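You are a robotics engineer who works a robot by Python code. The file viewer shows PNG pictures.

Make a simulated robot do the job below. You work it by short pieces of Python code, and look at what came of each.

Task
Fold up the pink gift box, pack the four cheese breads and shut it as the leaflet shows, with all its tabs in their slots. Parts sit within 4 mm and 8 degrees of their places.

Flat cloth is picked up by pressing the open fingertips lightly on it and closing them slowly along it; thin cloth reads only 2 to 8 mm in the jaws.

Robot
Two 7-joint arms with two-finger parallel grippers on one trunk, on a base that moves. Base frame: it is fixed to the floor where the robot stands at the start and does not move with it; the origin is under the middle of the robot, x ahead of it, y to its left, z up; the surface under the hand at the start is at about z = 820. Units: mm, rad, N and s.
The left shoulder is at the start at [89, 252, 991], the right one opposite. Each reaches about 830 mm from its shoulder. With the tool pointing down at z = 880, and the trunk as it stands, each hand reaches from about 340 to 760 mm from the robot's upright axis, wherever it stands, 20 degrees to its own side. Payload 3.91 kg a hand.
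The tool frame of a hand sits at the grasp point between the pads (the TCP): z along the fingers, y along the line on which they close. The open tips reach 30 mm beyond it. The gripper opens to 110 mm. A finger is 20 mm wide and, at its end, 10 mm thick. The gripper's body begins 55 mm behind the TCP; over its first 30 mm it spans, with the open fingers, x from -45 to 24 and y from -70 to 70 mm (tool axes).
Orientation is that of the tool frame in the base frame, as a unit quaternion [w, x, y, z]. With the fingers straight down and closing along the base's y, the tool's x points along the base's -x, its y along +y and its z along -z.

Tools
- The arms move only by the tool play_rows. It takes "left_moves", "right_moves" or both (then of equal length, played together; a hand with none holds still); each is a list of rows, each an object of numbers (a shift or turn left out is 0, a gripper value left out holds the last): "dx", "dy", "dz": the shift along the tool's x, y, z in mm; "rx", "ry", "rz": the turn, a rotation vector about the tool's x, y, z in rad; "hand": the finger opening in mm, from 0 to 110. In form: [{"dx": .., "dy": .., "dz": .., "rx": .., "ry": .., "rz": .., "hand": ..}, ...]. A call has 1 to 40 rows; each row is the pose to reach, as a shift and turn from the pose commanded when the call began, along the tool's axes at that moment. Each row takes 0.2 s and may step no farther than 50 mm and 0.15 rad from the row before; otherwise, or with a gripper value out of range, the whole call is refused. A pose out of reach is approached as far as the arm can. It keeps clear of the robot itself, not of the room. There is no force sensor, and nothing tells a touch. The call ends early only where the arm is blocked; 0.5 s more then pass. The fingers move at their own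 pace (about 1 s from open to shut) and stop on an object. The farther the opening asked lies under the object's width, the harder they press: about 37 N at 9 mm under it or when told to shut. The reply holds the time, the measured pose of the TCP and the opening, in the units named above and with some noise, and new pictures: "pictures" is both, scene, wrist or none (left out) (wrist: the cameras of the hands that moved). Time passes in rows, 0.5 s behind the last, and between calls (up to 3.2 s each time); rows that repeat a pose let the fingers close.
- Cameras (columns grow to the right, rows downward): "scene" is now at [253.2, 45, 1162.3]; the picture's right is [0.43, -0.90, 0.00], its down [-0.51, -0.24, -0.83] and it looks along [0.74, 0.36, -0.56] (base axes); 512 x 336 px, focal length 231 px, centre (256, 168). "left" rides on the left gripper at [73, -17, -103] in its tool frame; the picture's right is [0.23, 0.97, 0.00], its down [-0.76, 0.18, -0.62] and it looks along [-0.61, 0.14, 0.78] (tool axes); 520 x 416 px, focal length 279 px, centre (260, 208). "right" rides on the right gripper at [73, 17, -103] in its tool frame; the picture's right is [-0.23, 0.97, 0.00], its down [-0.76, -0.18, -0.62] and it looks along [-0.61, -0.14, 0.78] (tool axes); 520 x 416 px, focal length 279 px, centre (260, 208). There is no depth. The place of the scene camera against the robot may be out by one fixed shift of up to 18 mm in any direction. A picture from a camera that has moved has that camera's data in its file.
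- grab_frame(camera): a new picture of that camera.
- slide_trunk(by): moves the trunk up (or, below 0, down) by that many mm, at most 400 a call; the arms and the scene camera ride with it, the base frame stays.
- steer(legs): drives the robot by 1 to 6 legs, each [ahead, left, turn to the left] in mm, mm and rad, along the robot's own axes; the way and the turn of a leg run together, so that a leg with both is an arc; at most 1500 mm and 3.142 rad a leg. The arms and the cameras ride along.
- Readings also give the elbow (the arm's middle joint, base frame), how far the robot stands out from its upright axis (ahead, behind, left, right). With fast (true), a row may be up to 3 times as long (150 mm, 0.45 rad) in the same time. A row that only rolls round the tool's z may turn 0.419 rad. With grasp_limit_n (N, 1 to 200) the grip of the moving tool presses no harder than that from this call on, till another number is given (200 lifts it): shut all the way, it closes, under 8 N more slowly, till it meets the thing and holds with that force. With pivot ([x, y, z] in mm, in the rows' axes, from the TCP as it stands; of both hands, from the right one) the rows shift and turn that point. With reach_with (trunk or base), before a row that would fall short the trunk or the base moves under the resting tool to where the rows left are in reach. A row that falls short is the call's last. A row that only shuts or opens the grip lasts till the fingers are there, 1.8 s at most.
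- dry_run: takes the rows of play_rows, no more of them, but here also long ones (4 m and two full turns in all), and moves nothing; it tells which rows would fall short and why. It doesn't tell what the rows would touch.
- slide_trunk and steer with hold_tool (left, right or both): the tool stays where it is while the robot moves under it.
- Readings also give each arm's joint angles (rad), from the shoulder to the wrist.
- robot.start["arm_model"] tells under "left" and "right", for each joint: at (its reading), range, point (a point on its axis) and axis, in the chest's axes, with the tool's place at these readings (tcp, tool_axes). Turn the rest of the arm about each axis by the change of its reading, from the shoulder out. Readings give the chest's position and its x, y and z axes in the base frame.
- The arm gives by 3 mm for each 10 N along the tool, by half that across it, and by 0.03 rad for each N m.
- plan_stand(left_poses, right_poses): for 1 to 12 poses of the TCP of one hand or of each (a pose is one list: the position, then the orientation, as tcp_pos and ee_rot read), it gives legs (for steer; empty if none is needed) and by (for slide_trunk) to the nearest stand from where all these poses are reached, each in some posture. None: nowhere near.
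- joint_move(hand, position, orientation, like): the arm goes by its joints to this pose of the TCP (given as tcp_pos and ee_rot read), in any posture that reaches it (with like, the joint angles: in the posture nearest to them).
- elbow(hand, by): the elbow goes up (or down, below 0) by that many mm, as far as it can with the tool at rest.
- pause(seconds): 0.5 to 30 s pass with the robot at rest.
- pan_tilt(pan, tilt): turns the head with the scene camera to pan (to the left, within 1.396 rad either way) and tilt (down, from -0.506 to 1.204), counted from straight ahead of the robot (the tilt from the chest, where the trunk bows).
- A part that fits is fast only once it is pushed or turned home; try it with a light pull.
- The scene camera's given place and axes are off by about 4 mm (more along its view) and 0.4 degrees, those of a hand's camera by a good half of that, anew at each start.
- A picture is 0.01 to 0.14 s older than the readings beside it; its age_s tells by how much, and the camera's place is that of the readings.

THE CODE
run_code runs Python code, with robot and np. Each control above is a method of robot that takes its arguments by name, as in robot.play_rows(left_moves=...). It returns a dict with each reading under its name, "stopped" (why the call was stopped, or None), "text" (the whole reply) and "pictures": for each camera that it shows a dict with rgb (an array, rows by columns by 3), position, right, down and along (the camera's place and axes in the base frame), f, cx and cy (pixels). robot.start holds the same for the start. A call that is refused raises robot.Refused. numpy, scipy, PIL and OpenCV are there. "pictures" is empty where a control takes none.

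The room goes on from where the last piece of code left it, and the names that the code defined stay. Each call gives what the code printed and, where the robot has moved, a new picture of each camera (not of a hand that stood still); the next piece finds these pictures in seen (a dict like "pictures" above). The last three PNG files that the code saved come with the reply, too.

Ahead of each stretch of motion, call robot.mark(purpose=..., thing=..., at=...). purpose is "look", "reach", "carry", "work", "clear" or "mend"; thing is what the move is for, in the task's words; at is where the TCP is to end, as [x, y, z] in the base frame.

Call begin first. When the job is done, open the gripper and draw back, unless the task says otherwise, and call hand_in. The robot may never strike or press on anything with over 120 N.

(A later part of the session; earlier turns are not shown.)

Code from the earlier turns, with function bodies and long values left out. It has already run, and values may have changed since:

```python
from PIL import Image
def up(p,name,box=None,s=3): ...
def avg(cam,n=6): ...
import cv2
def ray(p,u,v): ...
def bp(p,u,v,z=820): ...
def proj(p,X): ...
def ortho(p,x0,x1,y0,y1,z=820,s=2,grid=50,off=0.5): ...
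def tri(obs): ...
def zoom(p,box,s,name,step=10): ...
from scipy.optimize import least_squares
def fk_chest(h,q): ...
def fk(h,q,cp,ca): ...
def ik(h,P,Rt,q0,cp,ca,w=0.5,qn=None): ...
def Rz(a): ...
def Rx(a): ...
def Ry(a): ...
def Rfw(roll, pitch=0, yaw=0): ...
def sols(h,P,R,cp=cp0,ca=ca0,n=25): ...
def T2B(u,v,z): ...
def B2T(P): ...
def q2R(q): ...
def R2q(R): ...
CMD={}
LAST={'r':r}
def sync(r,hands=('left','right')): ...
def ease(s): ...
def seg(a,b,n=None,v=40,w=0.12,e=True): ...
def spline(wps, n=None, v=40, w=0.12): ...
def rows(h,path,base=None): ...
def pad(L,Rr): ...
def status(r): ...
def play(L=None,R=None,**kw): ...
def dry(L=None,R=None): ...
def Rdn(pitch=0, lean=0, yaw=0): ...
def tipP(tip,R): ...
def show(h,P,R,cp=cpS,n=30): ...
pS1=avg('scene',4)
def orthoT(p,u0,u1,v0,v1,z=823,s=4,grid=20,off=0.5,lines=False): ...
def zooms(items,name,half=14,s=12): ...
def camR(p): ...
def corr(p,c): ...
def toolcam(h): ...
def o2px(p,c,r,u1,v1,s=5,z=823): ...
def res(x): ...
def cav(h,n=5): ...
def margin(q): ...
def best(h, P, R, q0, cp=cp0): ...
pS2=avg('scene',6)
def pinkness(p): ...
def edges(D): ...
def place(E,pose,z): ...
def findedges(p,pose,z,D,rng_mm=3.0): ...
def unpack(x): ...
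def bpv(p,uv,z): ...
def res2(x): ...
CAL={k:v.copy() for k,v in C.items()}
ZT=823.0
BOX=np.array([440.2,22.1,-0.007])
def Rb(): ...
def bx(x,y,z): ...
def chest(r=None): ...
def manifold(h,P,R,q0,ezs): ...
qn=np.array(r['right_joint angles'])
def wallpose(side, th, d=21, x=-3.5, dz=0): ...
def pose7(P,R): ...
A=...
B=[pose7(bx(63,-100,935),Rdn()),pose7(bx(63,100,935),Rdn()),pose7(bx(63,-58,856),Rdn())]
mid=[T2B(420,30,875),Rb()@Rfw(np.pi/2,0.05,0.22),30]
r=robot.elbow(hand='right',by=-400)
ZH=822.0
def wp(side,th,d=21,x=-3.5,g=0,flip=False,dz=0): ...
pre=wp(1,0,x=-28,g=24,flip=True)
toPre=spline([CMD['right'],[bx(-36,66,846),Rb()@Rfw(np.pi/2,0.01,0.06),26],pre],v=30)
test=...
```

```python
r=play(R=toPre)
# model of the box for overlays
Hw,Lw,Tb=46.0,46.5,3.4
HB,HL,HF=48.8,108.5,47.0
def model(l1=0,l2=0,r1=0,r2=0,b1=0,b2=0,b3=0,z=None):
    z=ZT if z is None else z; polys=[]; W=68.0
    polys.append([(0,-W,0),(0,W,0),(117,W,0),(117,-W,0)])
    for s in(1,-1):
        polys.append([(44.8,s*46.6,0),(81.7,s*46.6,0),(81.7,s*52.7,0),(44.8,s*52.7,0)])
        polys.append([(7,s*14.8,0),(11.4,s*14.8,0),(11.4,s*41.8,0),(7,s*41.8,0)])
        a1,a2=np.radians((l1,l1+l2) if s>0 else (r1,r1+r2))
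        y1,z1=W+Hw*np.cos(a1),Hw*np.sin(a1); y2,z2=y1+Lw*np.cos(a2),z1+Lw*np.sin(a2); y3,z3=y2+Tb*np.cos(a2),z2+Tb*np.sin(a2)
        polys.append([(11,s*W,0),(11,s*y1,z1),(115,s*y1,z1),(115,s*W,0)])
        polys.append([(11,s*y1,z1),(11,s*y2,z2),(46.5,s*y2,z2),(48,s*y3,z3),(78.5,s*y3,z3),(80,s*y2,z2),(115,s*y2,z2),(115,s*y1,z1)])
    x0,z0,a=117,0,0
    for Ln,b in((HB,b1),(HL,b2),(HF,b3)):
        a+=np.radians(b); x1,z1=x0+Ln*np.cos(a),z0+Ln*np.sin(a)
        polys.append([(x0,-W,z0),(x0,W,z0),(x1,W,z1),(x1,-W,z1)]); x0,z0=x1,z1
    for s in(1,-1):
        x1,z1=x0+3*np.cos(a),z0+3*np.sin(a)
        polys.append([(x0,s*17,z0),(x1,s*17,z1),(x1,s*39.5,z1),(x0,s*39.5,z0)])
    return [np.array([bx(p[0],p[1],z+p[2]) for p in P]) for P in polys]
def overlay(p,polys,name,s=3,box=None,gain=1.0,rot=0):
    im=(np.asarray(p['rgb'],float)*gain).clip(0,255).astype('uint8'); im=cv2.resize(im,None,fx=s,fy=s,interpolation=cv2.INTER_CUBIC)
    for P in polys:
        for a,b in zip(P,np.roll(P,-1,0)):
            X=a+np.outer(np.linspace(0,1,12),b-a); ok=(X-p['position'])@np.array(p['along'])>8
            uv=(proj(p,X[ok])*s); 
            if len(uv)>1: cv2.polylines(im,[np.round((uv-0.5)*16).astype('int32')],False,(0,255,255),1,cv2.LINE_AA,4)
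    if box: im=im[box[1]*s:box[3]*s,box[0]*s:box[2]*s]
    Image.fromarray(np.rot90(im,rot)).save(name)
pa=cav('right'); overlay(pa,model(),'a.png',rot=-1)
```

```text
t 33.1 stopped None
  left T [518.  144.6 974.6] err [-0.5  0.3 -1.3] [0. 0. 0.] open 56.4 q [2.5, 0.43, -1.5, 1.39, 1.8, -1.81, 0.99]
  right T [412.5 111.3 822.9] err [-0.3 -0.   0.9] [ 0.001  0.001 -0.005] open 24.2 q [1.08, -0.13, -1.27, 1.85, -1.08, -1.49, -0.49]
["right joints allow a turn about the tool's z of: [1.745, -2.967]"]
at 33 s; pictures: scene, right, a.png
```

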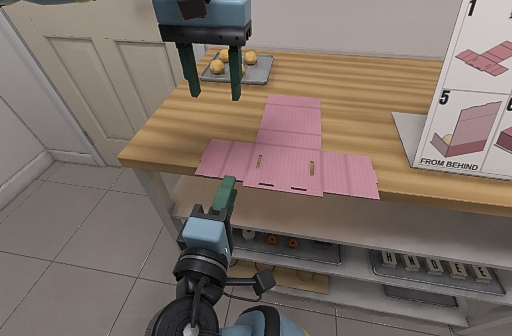

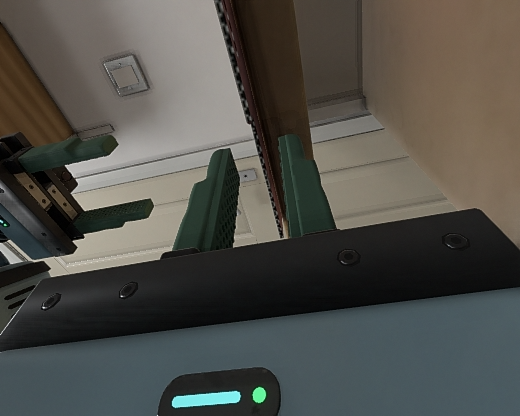

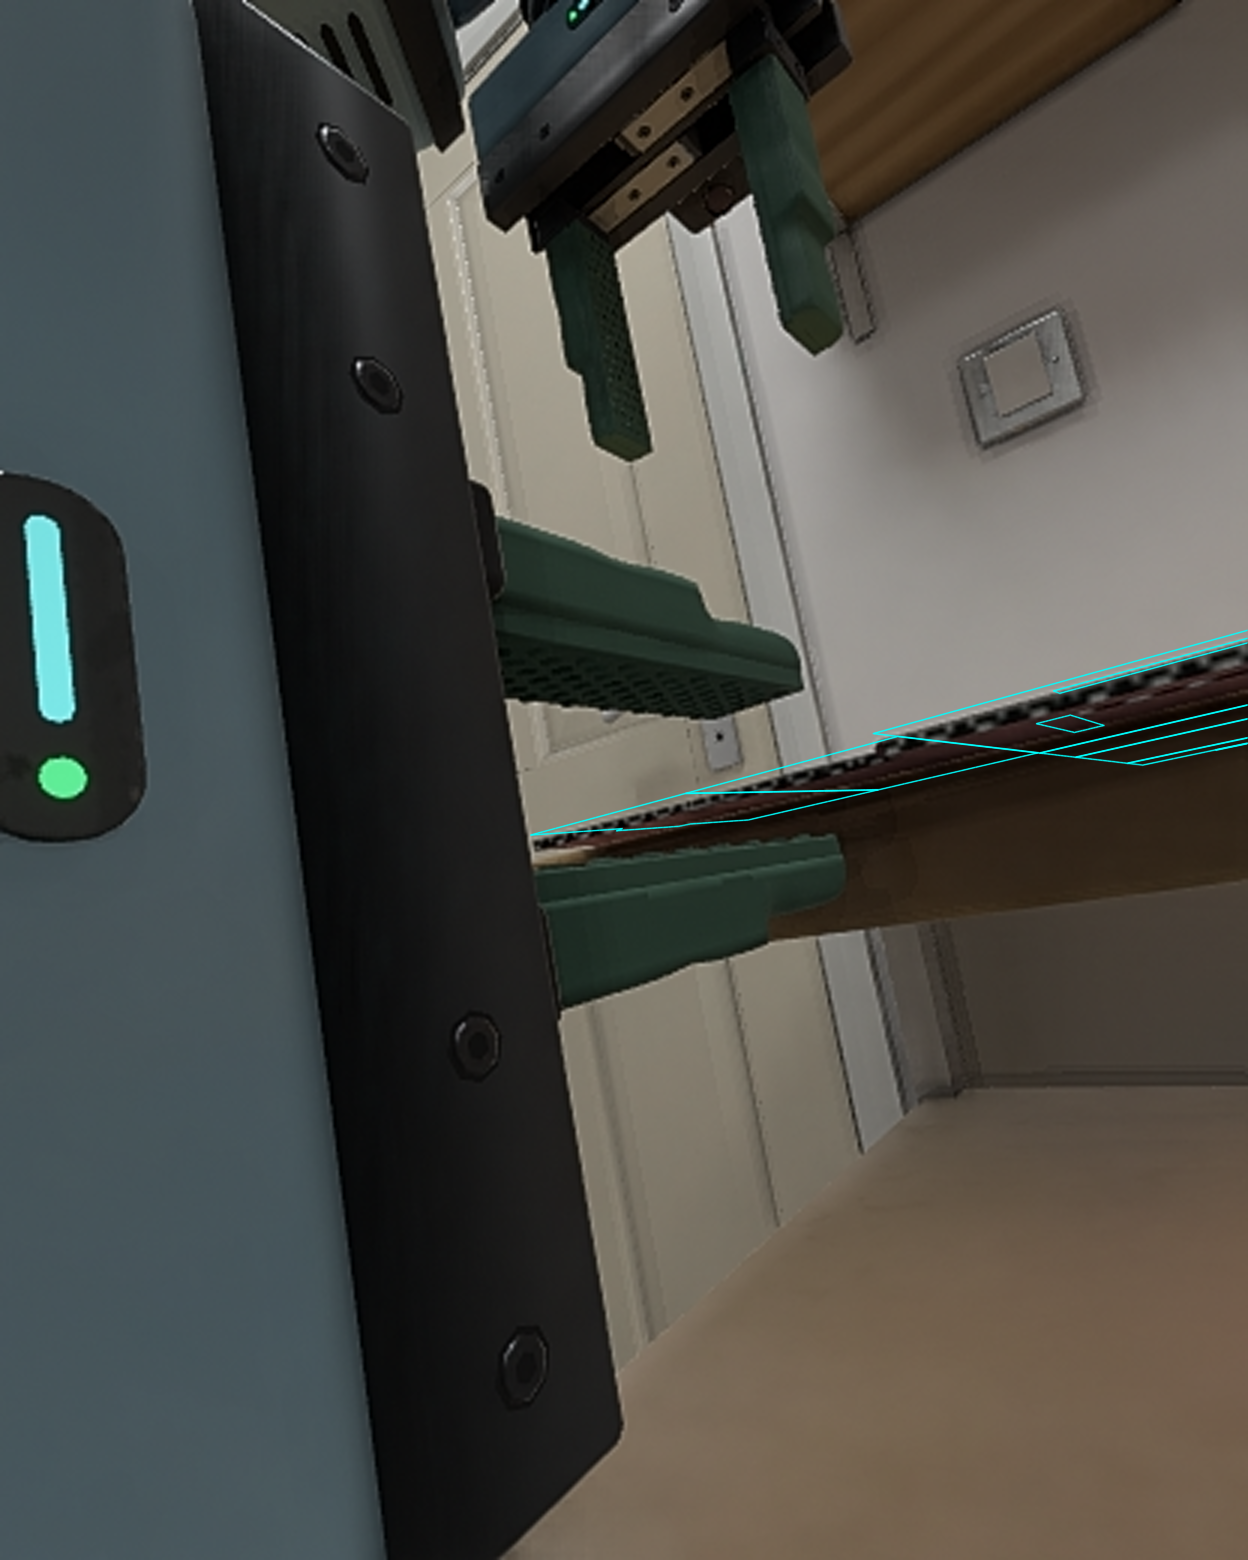

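```python
ZH=821.3; ZT=822.3
g0=wp(1,0,g=12,flip=True,dz=-0.4)
r=play(R=seg(CMD['right'],g0,n=3)+[[g0[0],g0[1],0]])
robot.mark(purpose="work",thing="left side wall of the box",at=[float(x) for x in wp(1,105)[0]])
N=12
pa=[wp(1,105*ease(i/N),flip=True) for i in range(1,N+1)]
try: r=play(R=pa)
except robot.Refused as e:
    print(e); N=16; r=play(R=[wp(1,105*ease(i/N),flip=True) for i in range(1,N+1)])
pa=cav('right'); overlay(pa,model(l1=105),'a.png',rot=2,s=2)
pb=cav('left'); overlay(pb,model(l1=105),'b.png',rot=2,s=2)
```

```text
t 34.6 stopped None
  left T [518.  144.7 974.5] err [-0.4  0.4 -1.4] [0. 0. 0.] open 56.4 q [2.5, 0.43, -1.5, 1.39, 1.8, -1.81, 0.99]
  right T [439.2 111.6 821.8] err [1.9 0.5 0.9] [ 0.002 -0.002 -0.   ] open 1.7 q [1.12, -0.12, -1.24, 1.8, -1.04, -1.45, -0.46]
["right joints allow a turn about the tool's z of: [1.745, -3.491]"]
row 3 steps farther than a row can; nothing moved
t 38.3 stopped None
  left T [518.  144.6 974.6] err [-0.5  0.3 -1.3] [0. 0. 0.] open 56.4 q [2.5, 0.43, -1.5, 1.39, 1.8, -1.81, 0.99]
  right T [436.9  84.3 841.3] err [-0.3 -0.4 -0.3] [ 0.002  0.001 -0.003] open 1.7 q [0.84, -0.22, -1.0, 1.92, -1.17, -1.17, 1.13]
["right joints allow a turn about the tool's z of: [0.0, -4.887]"]
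at 38 s; pictures: scene, right, a.png, b.png
```

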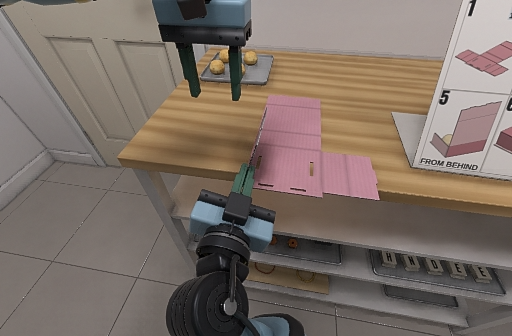

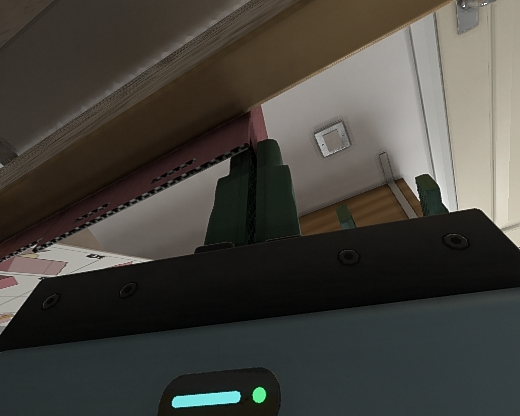

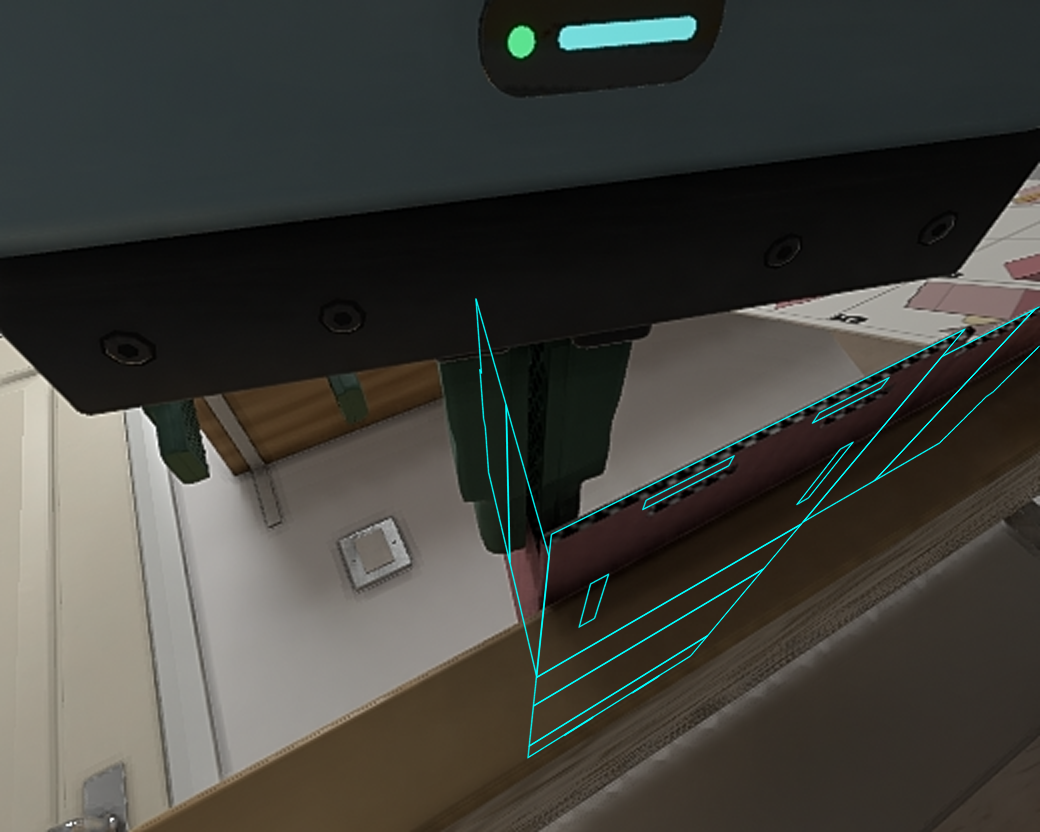

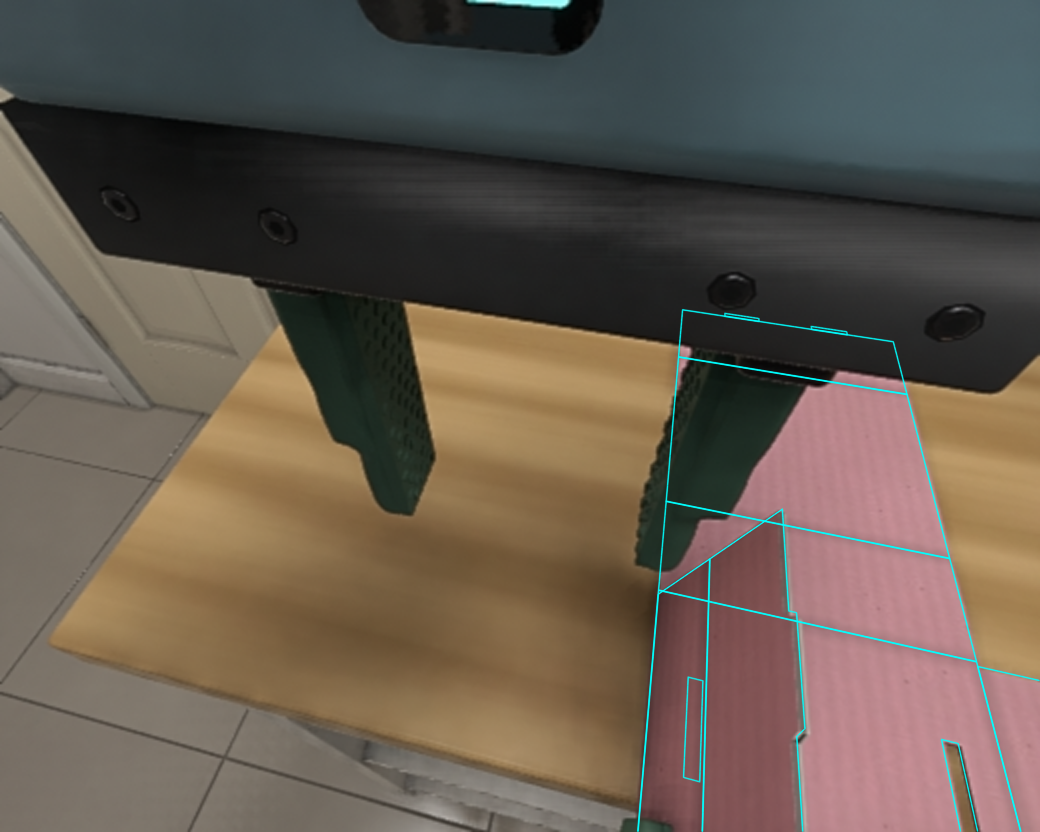

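```python
robot.mark(purpose="clear",thing="left side wall of the box",at=[float(x) for x in wp(1,92,x=-34)[0]])
r=play(R=[wp(1,100,flip=True),wp(1,95,flip=True,g=10),wp(1,92,flip=True,g=20)])
pb=cav('left'); overlay(pb,model(l1=90),'b.png',rot=2,s=3,box=(0,0,300,230))
pa=cav('right'); overlay(pa,model(l1=90),'a.png',rot=2,s=3,box=(100,50,400,260),gain=1.6)
```

```text
t 39.4 stopped None
  left T [518.1 144.8 974.5] err [-0.4  0.5 -1.4] [0. 0. 0.] open 56.4 q [2.5, 0.43, -1.5, 1.39, 1.8, -1.81, 0.99]
  right T [436.6  90.7 842.3] err [-0.5  1.4  0. ] [-0.001  0.003  0.002] open 19.7 q [0.88, -0.21, -1.03, 1.9, -1.16, -1.22, 0.92]
["right joints allow a turn about the tool's z of: [0.175, -4.712]"]
at 39 s; pictures: scene, right, b.png, a.png
```

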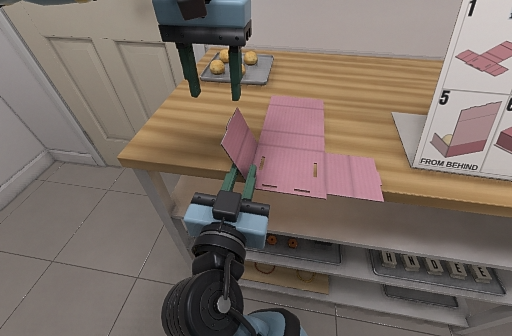

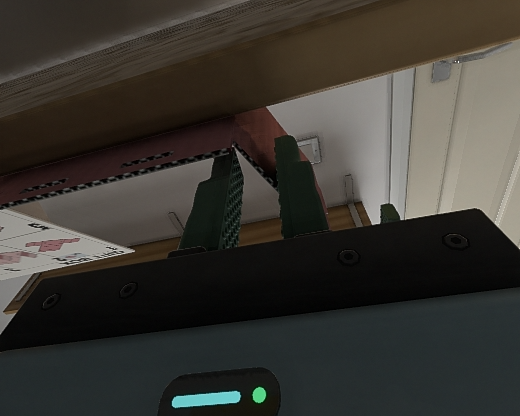

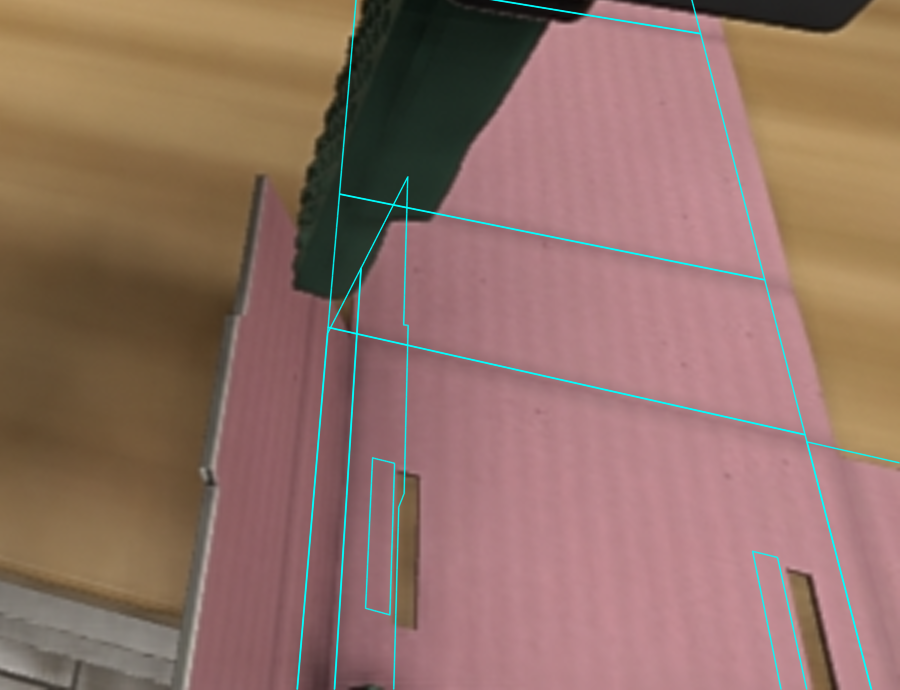

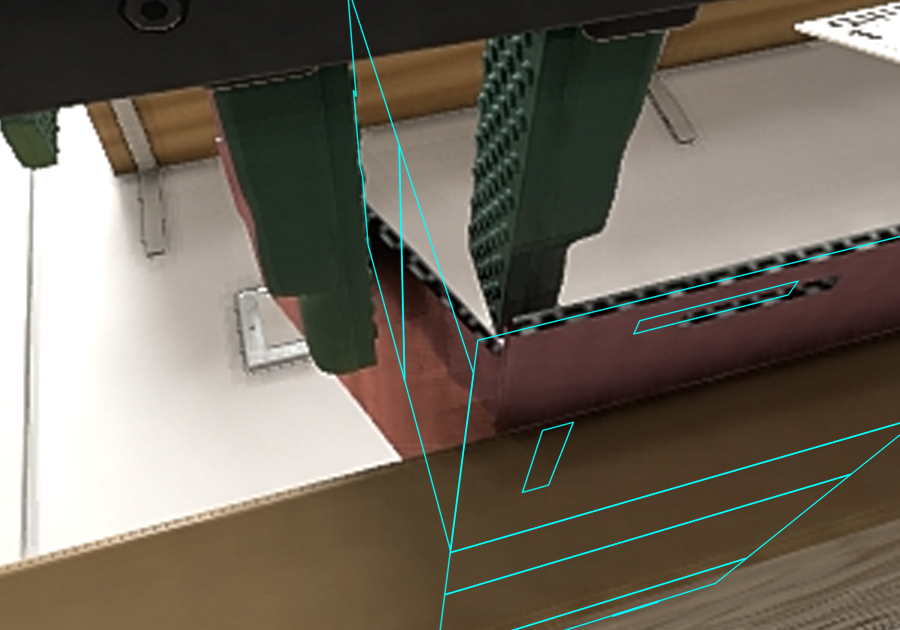

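```python
def fitpts(p,items,x0,free):
    # items: (poly index, vertex index, (u,v)); params dict
    global BOX
    B0=BOX.copy(); keys=list(free)
    def f(x):
        global BOX
        d=dict(x0); d.update(zip(keys,x)); BOX=np.array([d.pop('u'),d.pop('v'),d.pop('yaw')]); M=model(**d)
        return np.concatenate([proj(it[3] if len(it)>3 else p,M[it[0]][it[1]])-it[2] for it in items])
    s=least_squares(f,[x0[k] for k in keys],x_scale='jac'); BOX=B0
    return {k:round(float(v),3) for k,v in zip(keys,s.x)},s.fun.round(1)
def unrot(x,y,box,s=3): return np.array([box[2]-x/s,box[3]-y/s])
bb=(0,0,300,230)
it=[(1,1,unrot(420,476,bb)),(1,0,unrot(417,628,bb)),(5,1,unrot(787,569,bb)),(5,2,unrot(812,575,bb)),(9,3,unrot(834,449,bb)),(9,2,unrot(793,290,bb)),(4,6,unrot(265,177,bb)),(4,5,unrot(237,315,bb)),(4,2,unrot(215,485,bb))]
for i,P in enumerate(model(l1=90)): print(i,B2T(P).round(0).tolist())
it[4]=(9,0,it[4][2]); it[5]=(9,3,it[5][2])
print(fitpts(pb,it,dict(u=BOX[0],v=BOX[1],yaw=BOX[2],l1=65,l2=0),['u','v','yaw','l1']))
```

```text
0 [[440.0, -46.0, 822.0], [441.0, 90.0, 822.0], [558.0, 89.0, 822.0], [557.0, -47.0, 822.0]]
1 [[485.0, 68.0, 822.0], [522.0, 68.0, 822.0], [522.0, 74.0, 822.0], [485.0, 74.0, 822.0]]
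2 [[447.0, 37.0, 822.0], [452.0, 37.0, 822.0], [452.0, 64.0, 822.0], [447.0, 64.0, 822.0]]
3 [[452.0, 90.0, 822.0], [452.0, 90.0, 868.0], [556.0, 89.0, 868.0], [556.0, 89.0, 822.0]]
4 [[452.0, 90.0, 868.0], [452.0, 90.0, 915.0], [487.0, 90.0, 915.0], [489.0, 90.0, 918.0], [519.0, 90.0, 918.0], [521.0, 90.0, 915.0], [556.0, 89.0, 915.0], [556.0, 89.0, 868.0]]
5 [[485.0, -25.0, 822.0], [522.0, -25.0, 822.0], [522.0, -31.0, 822.0], [485.0, -31.0, 822.0]]
6 [[447.0, 7.0, 822.0], [451.0, 7.0, 822.0], [451.0, -20.0, 822.0], [447.0, -20.0, 822.0]]
7 [[451.0, -46.0, 822.0], [450.0, -92.0, 822.0], [554.0, -93.0, 822.0], [555.0, -47.0, 822.0]]
8 [[450.0, -92.0, 822.0], [450.0, -138.0, 822.0], [486.0, -139.0, 822.0], [487.0, -142.0, 822.0], [518.0, -142.0, 822.0], [519.0, -139.0, 822.0], [554.0, -139.0, 822.0], [554.0, -93.0, 822.0]]
9 [[557.0, -47.0, 822.0], [558.0, 89.0, 822.0], [606.0, 89.0, 822.0], [606.0, -47.0, 822.0]]
10 [[606.0, -47.0, 822.0], [606.0, 89.0, 822.0], [715.0, 88.0, 822.0], [714.0, -48.0, 822.0]]
11 [[714.0, -48.0, 822.0], [715.0, 88.0, 822.0], [762.0, 88.0, 822.0], [761.0, -48.0, 822.0]]
12 [[762.0, 37.0, 822.0], [765.0, 37.0, 822.0], [765.0, 59.0, 822.0], [762.0, 59.0, 822.0]]
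13 [[761.0, 3.0, 822.0], [764.0, 3.0, 822.0], [764.0, -20.0, 822.0], [761.0, -20.0, 822.0]]
({'u': 438.093, 'v': 15.003, 'yaw': -0.01, 'l1': 65.294}, array([-0.4, -0.4, -0.6, -1.2,  0.7,  0.3,  0.6,  0.2, -0.6, -0.1,  0.3, -0.5,  0.8,  0.5, -1.2,  0.1,  0.3,  0.5]))
at 39 s; pictures: none, as the robot has not moved
```

```python
BOX=np.array([438.1,15.0,-0.010])
def toolplane(h,p,xpl,name,s=8):
    tc=corr(toolcam(h),CAL[h]); zs=np.arange(40,-62,-1/s); ys=np.arange(-45,45,1/s)
    Z,Y=np.meshgrid(zs,ys,indexing='ij'); uv=proj(tc,np.stack([np.full_like(Z,xpl),Y,Z],-1)).astype('float32')-0.5
    im=(cv2.remap(np.asarray(p['rgb']).astype('float32'),uv[...,0],uv[...,1],cv2.INTER_CUBIC)*1.8).clip(0,255).astype('uint8').copy()
    for z in range(-60,41,10):
        cv2.putText(im,str(z),(2,int((40-z)*s)+4),0,0.45,(255,255,0),1)
        for y in range(-40,41,10): cv2.circle(im,(int((y+45)*s),int((40-z)*s)),1,(255,0,0),-1)
    Image.fromarray(im).save(name)
toolplane('right',pa,9.6,'a.png')
```

```text
at 39 s; pictures: a.png
```

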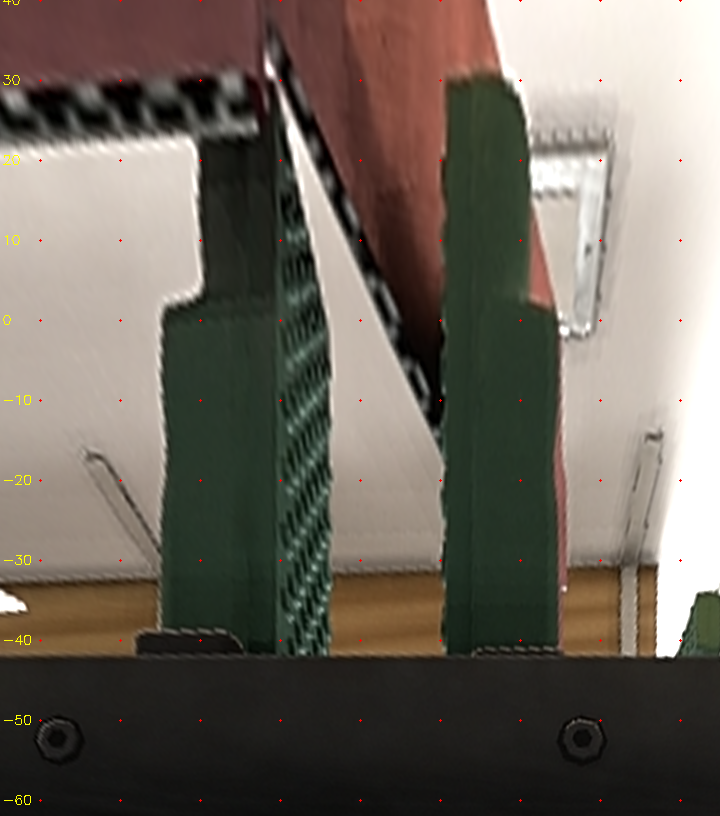

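```python
def arc(side,a,b,step=7.0,**k):
    n=max(1,int(np.ceil(abs(b-a)/step*1.2))); return [wp(side,a+(b-a)*ease(i/n),**k) for i in range(1,n+1)]
robot.mark(purpose="mend",thing="left side wall of the box",at=[float(x) for x in wp(1,92,d=32)[0]])
g1=wp(1,66,d=32,g=12,flip=True)
pa=seg(CMD['right'],g1,n=5)+[[g1[0],g1[1],0]]*2
pa+=arc(1,66,132,d=32,flip=True)+arc(1,132,92,d=32,flip=True)+[wp(1,92,d=32,flip=True,g=18)]*2
print(len(pa))
r=play(R=pa)
pb=cav('left'); overlay(pb,model(l1=90),'b.png',rot=2,s=3,box=(0,0,300,230))
pa=cav('right'); overlay(pa,model(l1=90),'a.png',rot=2,s=3,box=(100,50,400,260),gain=1.6)
```

```text
28
t 46.2 stopped None
  left T [518.1 144.7 974.6] err [-0.3  0.4 -1.3] [0. 0. 0.] open 56.4 q [2.5, 0.43, -1.5, 1.39, 1.8, -1.81, 0.99]
  right T [434.6  83.8 852.5] err [-0.6  1.9 -0.8] [ 0.002  0.004 -0.003] open 17.7 q [0.94, -0.18, -1.05, 1.94, -1.11, -1.29, 0.91]
["right joints allow a turn about the tool's z of: [0.524, -4.712]"]
at 46 s; pictures: scene, right, b.png, a.png
```

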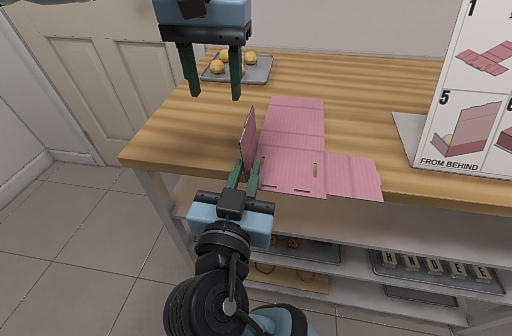

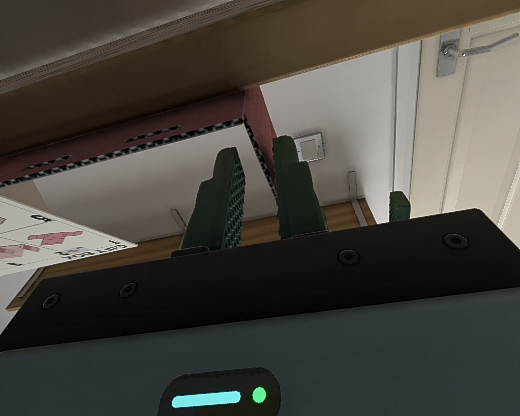

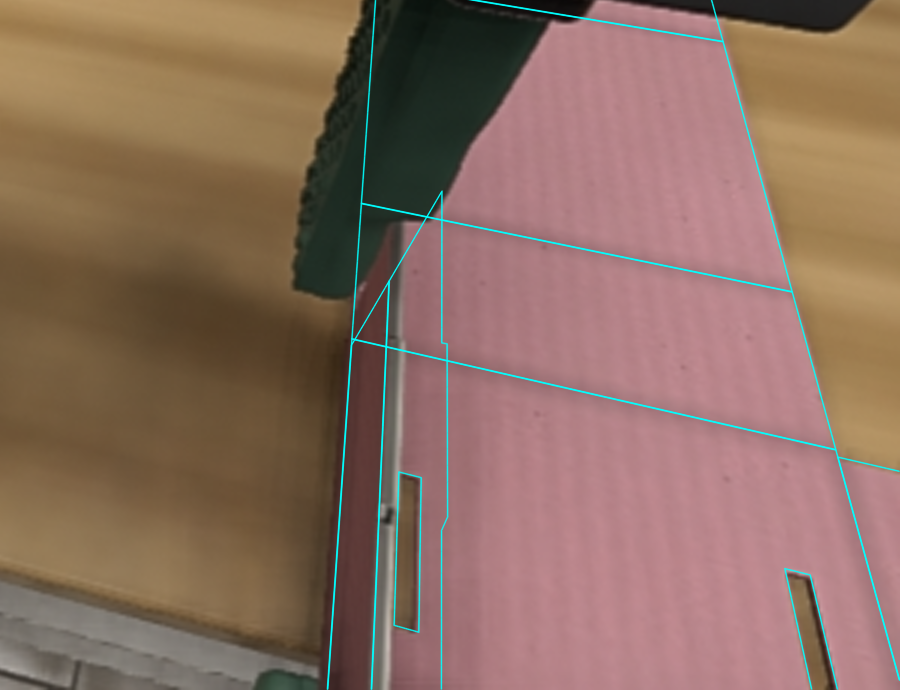

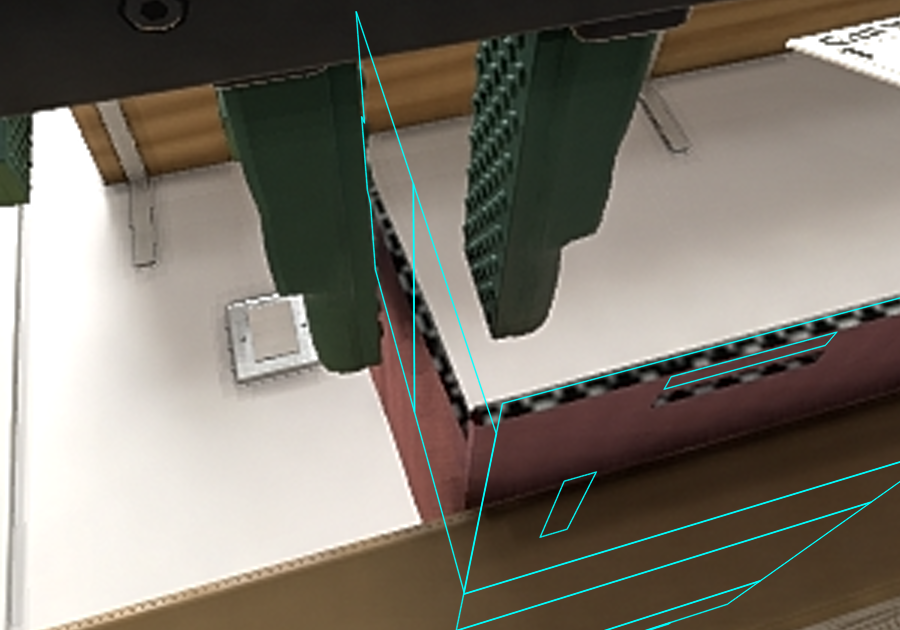

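```python
it=[(1,1,unrot(420,476,bb)),(1,0,unrot(417,630,bb)),(5,1,unrot(787,569,bb)),(5,2,unrot(812,575,bb)),(9,0,unrot(836,449,bb)),(9,3,unrot(793,291,bb)),(4,6,unrot(404,222,bb)),(4,4,unrot(404,344,bb)),(4,3,unrot(394,505,bb))]
print(fitpts(pb,it,dict(u=BOX[0],v=BOX[1],yaw=BOX[2],l1=85,l2=0),['u','v','yaw','l1']))
pS3=avg('scene',4)
# scene camera correction from the flat blank pictures
def scorr(p,c):
    q=corr(p,np.r_[0,0,0,c[3:6]]); q['position']=q['position']+Rz(p.get('heading',0))@c[:3]; return q
pS2['heading']=0.183; pS3['heading']=0.183
def o2s(c,r): return proj(pS2,T2B(800-r/4,200-c/4,822))
sp=[((0,68),o2s(394,1390)),((0,-68),o2s(965,1388)),((11,-160.5),o2s(1350,1343)),((11,160.5),o2s(12,1345)),((115,-160.5),o2s(1352,906)),((115,160.5),o2s(14,908)),((117,68),o2s(400,904)),((117,-68),o2s(966,903)),((274.3,68),o2s(400,245)),((274.3,-68),o2s(968,238)),((165.8,68),o2s(400,698)),((165.8,-68),o2s(966,693))]
def o1s(c,r): return proj(pS1,T2B(1100-r/2,400-c/2,823))
sp1=[((0,68),o1s(687,803)),((0,-68),o1s(971,803)),((11,-160.5),o1s(1162,773)),((11,160.5),o1s(497,786)),((115,-160.5),o1s(1160,559)),((115,160.5),o1s(493,566)),((274.3,68),o1s(684,233)),((274.3,-68),o1s(967,222))]
def f(c):
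    o=[proj(scorr(pS2,c),place(np.array([xy],float),(440.2,22.1,-.007),822.3)[0])-uv for xy,uv in sp]+[proj(scorr(pS1,c),place(np.array([xy],float),(678.1,-23.5,.004),822.3)[0])-uv for xy,uv in sp1]
    return np.r_[np.concatenate(o)/0.5,c[:3]/15,c[3:]/0.007]
s=least_squares(f,np.zeros(6),x_scale='jac'); CS=s.x; print(CS.round(4),np.abs(s.fun).max())
def sav(n=4):
    p=avg('scene',n); p['heading']=LAST['r']['robot x, y, heading'][2]; return scorr(p,CS)
overlay(scorr(pS3,CS),model(l1=84),'a.png',s=6,box=(200,80,400,230))
```

```text
({'u': 437.262, 'v': 14.394, 'yaw': -0.002, 'l1': 85.047}, array([-0.3, -2. , -0.9, -2.7,  0.6, -0.5,  0.5, -0.6,  0.4, -0.5,  1. , -0.4,  0.3, 10.7,  0.6,  0.8, -1.4, -3. ]))
[ -0.9683  -7.8256 -11.7102  -0.0028   0.0004   0.0057] 0.8332316820012693
at 46 s; pictures: a.png
```

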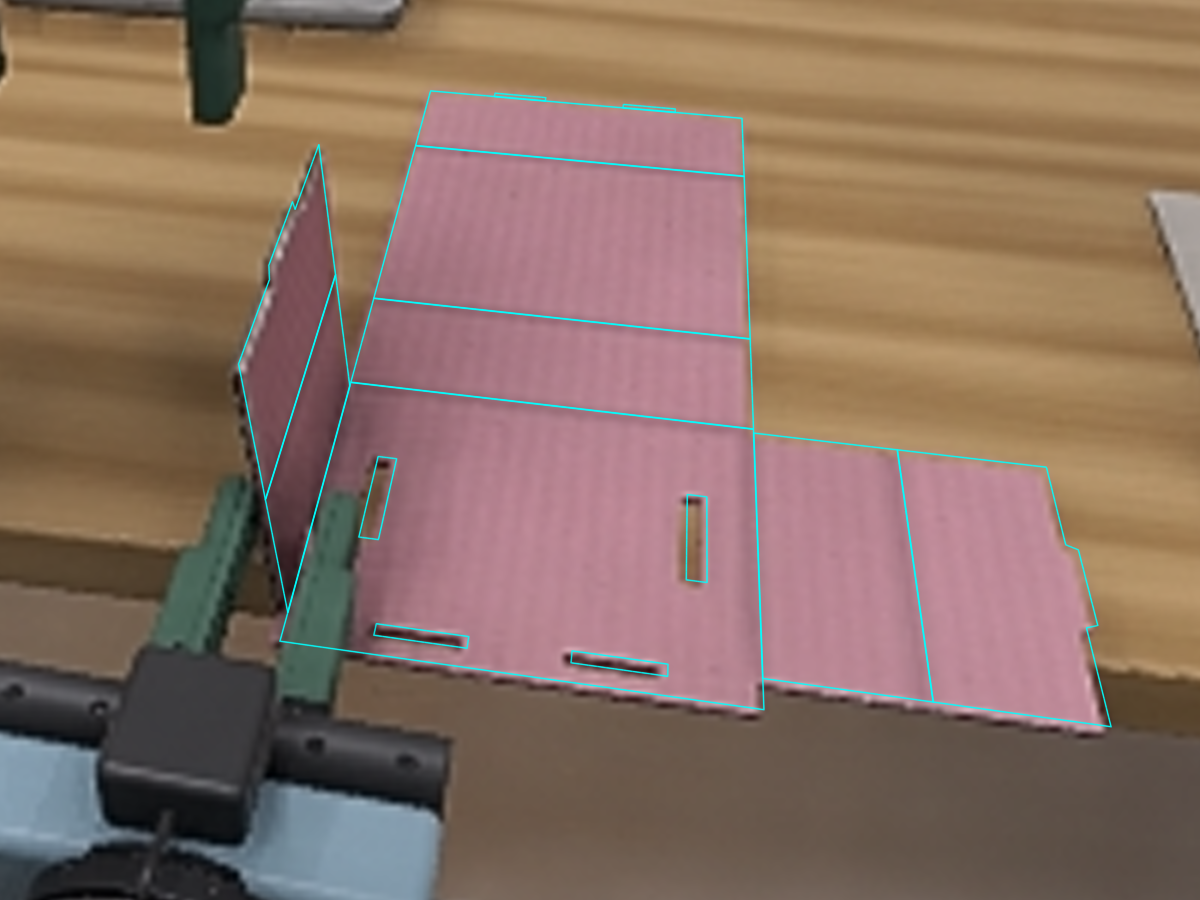

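```python
BOX=np.array([437.8,16.8,-0.018]); ZH=822.5
def wp(side,th,d=32,x=-3.5,g=0,flip=False,dz=0,n=1.25):
    a=np.radians(th); P=bx(x,side*(68+d*np.cos(a)+n*np.sin(a)),ZH+d*np.sin(a)-n*np.cos(a)+dz)
    return [P,Rb()@Rfw(-side*(np.pi/2-a)+(np.pi if flip else 0)),g]
robot.mark(purpose="reach",thing="right side wall of the box",at=[float(x) for x in wp(-1,0)[0]])
w1=wp(1,90,x=-30,g=20,flip=True); w2=[bx(-42,40,848),Rb()@Rfw(np.radians(165)),22]; w3=[bx(-40,-85,824),Rb()@Rfw(np.radians(95)),22]; w4=wp(-1,0,x=-27,g=22)
pa=spline([CMD['right'],w1,w2,w3,w4],v=30,w=0.13)
print(len(pa)); _=dry(R=pa)
r=play(R=pa)
pa=cav('right'); overlay(pa,model(l1=84),'a.png',rot=-1,s=3,box=(100,0,400,260),gain=1.5)
overlay(sav(),model(l1=84),'b.png',s=6,box=(200,80,420,230))
```

```text
17
every row is in reach
t 50.0 stopped None
  left T [518.2 144.6 974.4] err [-0.3  0.3 -1.5] [0. 0. 0.] open 56.4 q [2.5, 0.43, -1.5, 1.39, 1.8, -1.81, 0.99]
  right T [410.6 -84.4 820.1] err [ 1.6 -1.7 -1.1] [ 0.003  0.001 -0.   ] open 21.9 q [1.05, 0.48, -1.18, 2.36, -0.9, -1.48, -0.43]
["right joints allow a turn about the tool's z of: [3.491, -3.142]"]
at 50 s; pictures: scene, right, a.png, b.png
```

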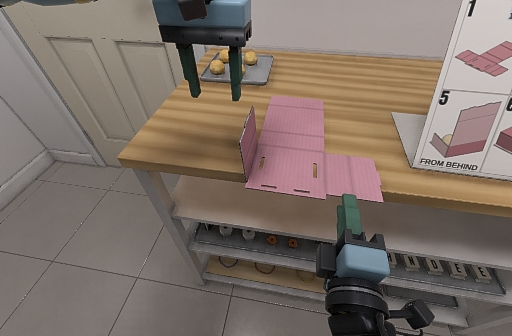

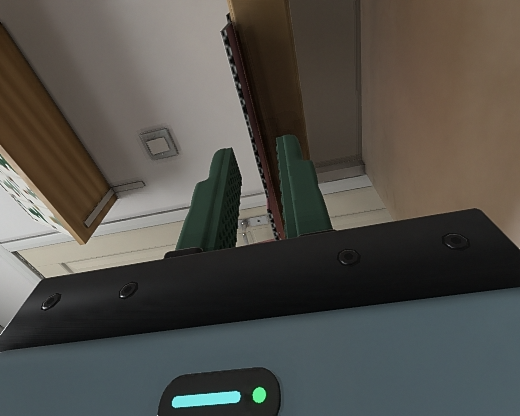

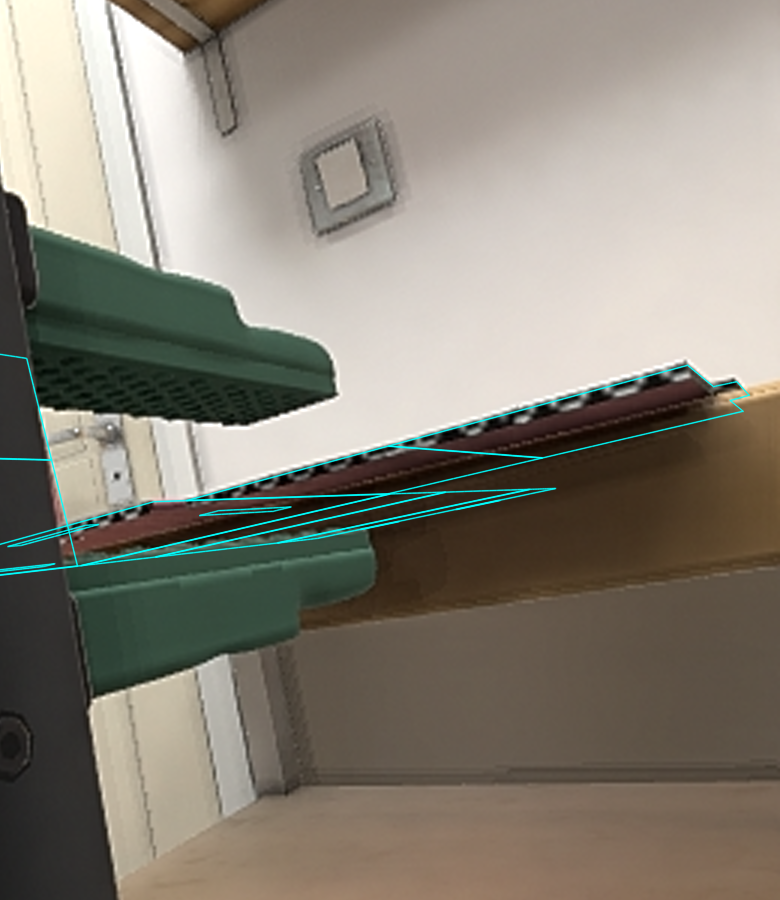

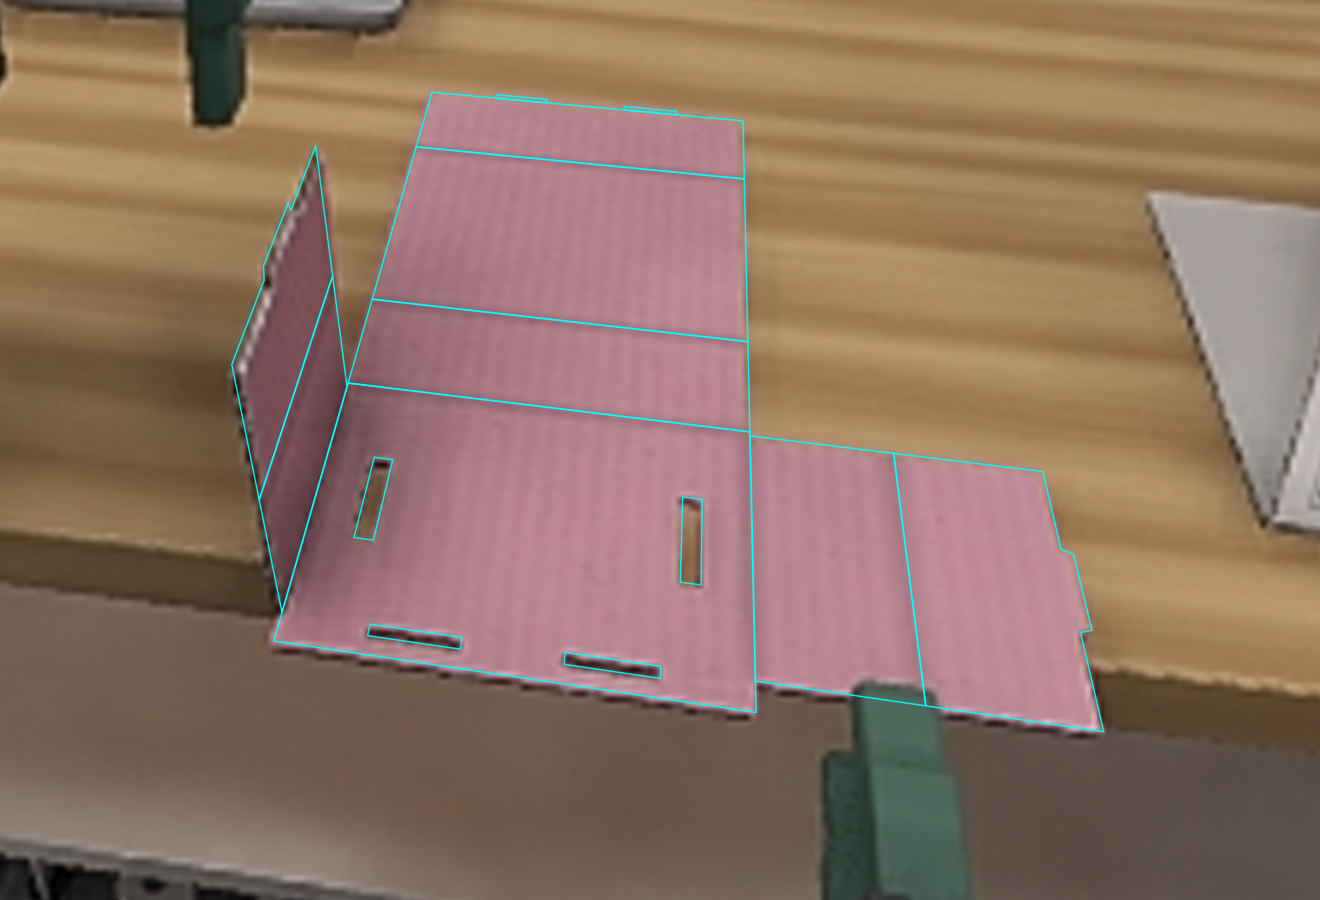

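```python
g0=wp(-1,0,g=12,x=-4.5)
r=play(R=seg(CMD['right'],g0,n=3)+[[g0[0],g0[1],0]])
robot.mark(purpose="work",thing="right side wall of the box",at=[float(x) for x in wp(-1,90)[0]])
pa=arc(-1,0,140,x=-4.5,dz=0.4)+arc(-1,140,90,x=-4.5,dz=0.4); print(len(pa))
pa+=[wp(-1,90,x=-4.5,g=16)]+seg(wp(-1,90,x=-4.5,g=16),wp(-1,90,x=-4.5,d=15,g=16),n=3)
r=play(R=pa)
pa=cav('right'); overlay(pa,model(l1=84,r1=90),'a.png',rot=0,s=3,box=(60,0,500,260),gain=1.3)
overlay(sav(),model(l1=84,r1=90),'b.png',s=6,box=(200,80,420,230))
```

```text
t 51.5 stopped None
  left T [517.9 144.7 974.6] err [-0.5  0.4 -1.3] [0. 0. 0.] open 56.4 q [2.5, 0.43, -1.5, 1.39, 1.8, -1.81, 0.99]
  right T [432.8 -83.9 820.9] err [ 1.3 -0.8 -0.4] [ 0.001 -0.006 -0.001] open 1.7 q [1.08, 0.47, -1.14, 2.31, -0.86, -1.43, -0.41]
["right joints allow a turn about the tool's z of: [3.316, -3.316]"]
33
t 59.4 stopped None
  left T [518.1 144.6 974.5] err [-0.4  0.3 -1.4] [0. 0. 0.] open 56.4 q [2.5, 0.43, -1.5, 1.39, 1.8, -1.81, 0.99]
  right T [431.6 -52.6 838.3] err [-0.4 -0.3  0.8] [-0.004  0.002  0.   ] open 15.9 q [1.37, 0.43, -1.39, 2.28, -0.74, -1.68, -1.88]
["right joints allow a turn about the tool's z of: [4.189, -1.571]"]
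at 59 s; pictures: scene, right, a.png, b.png
```

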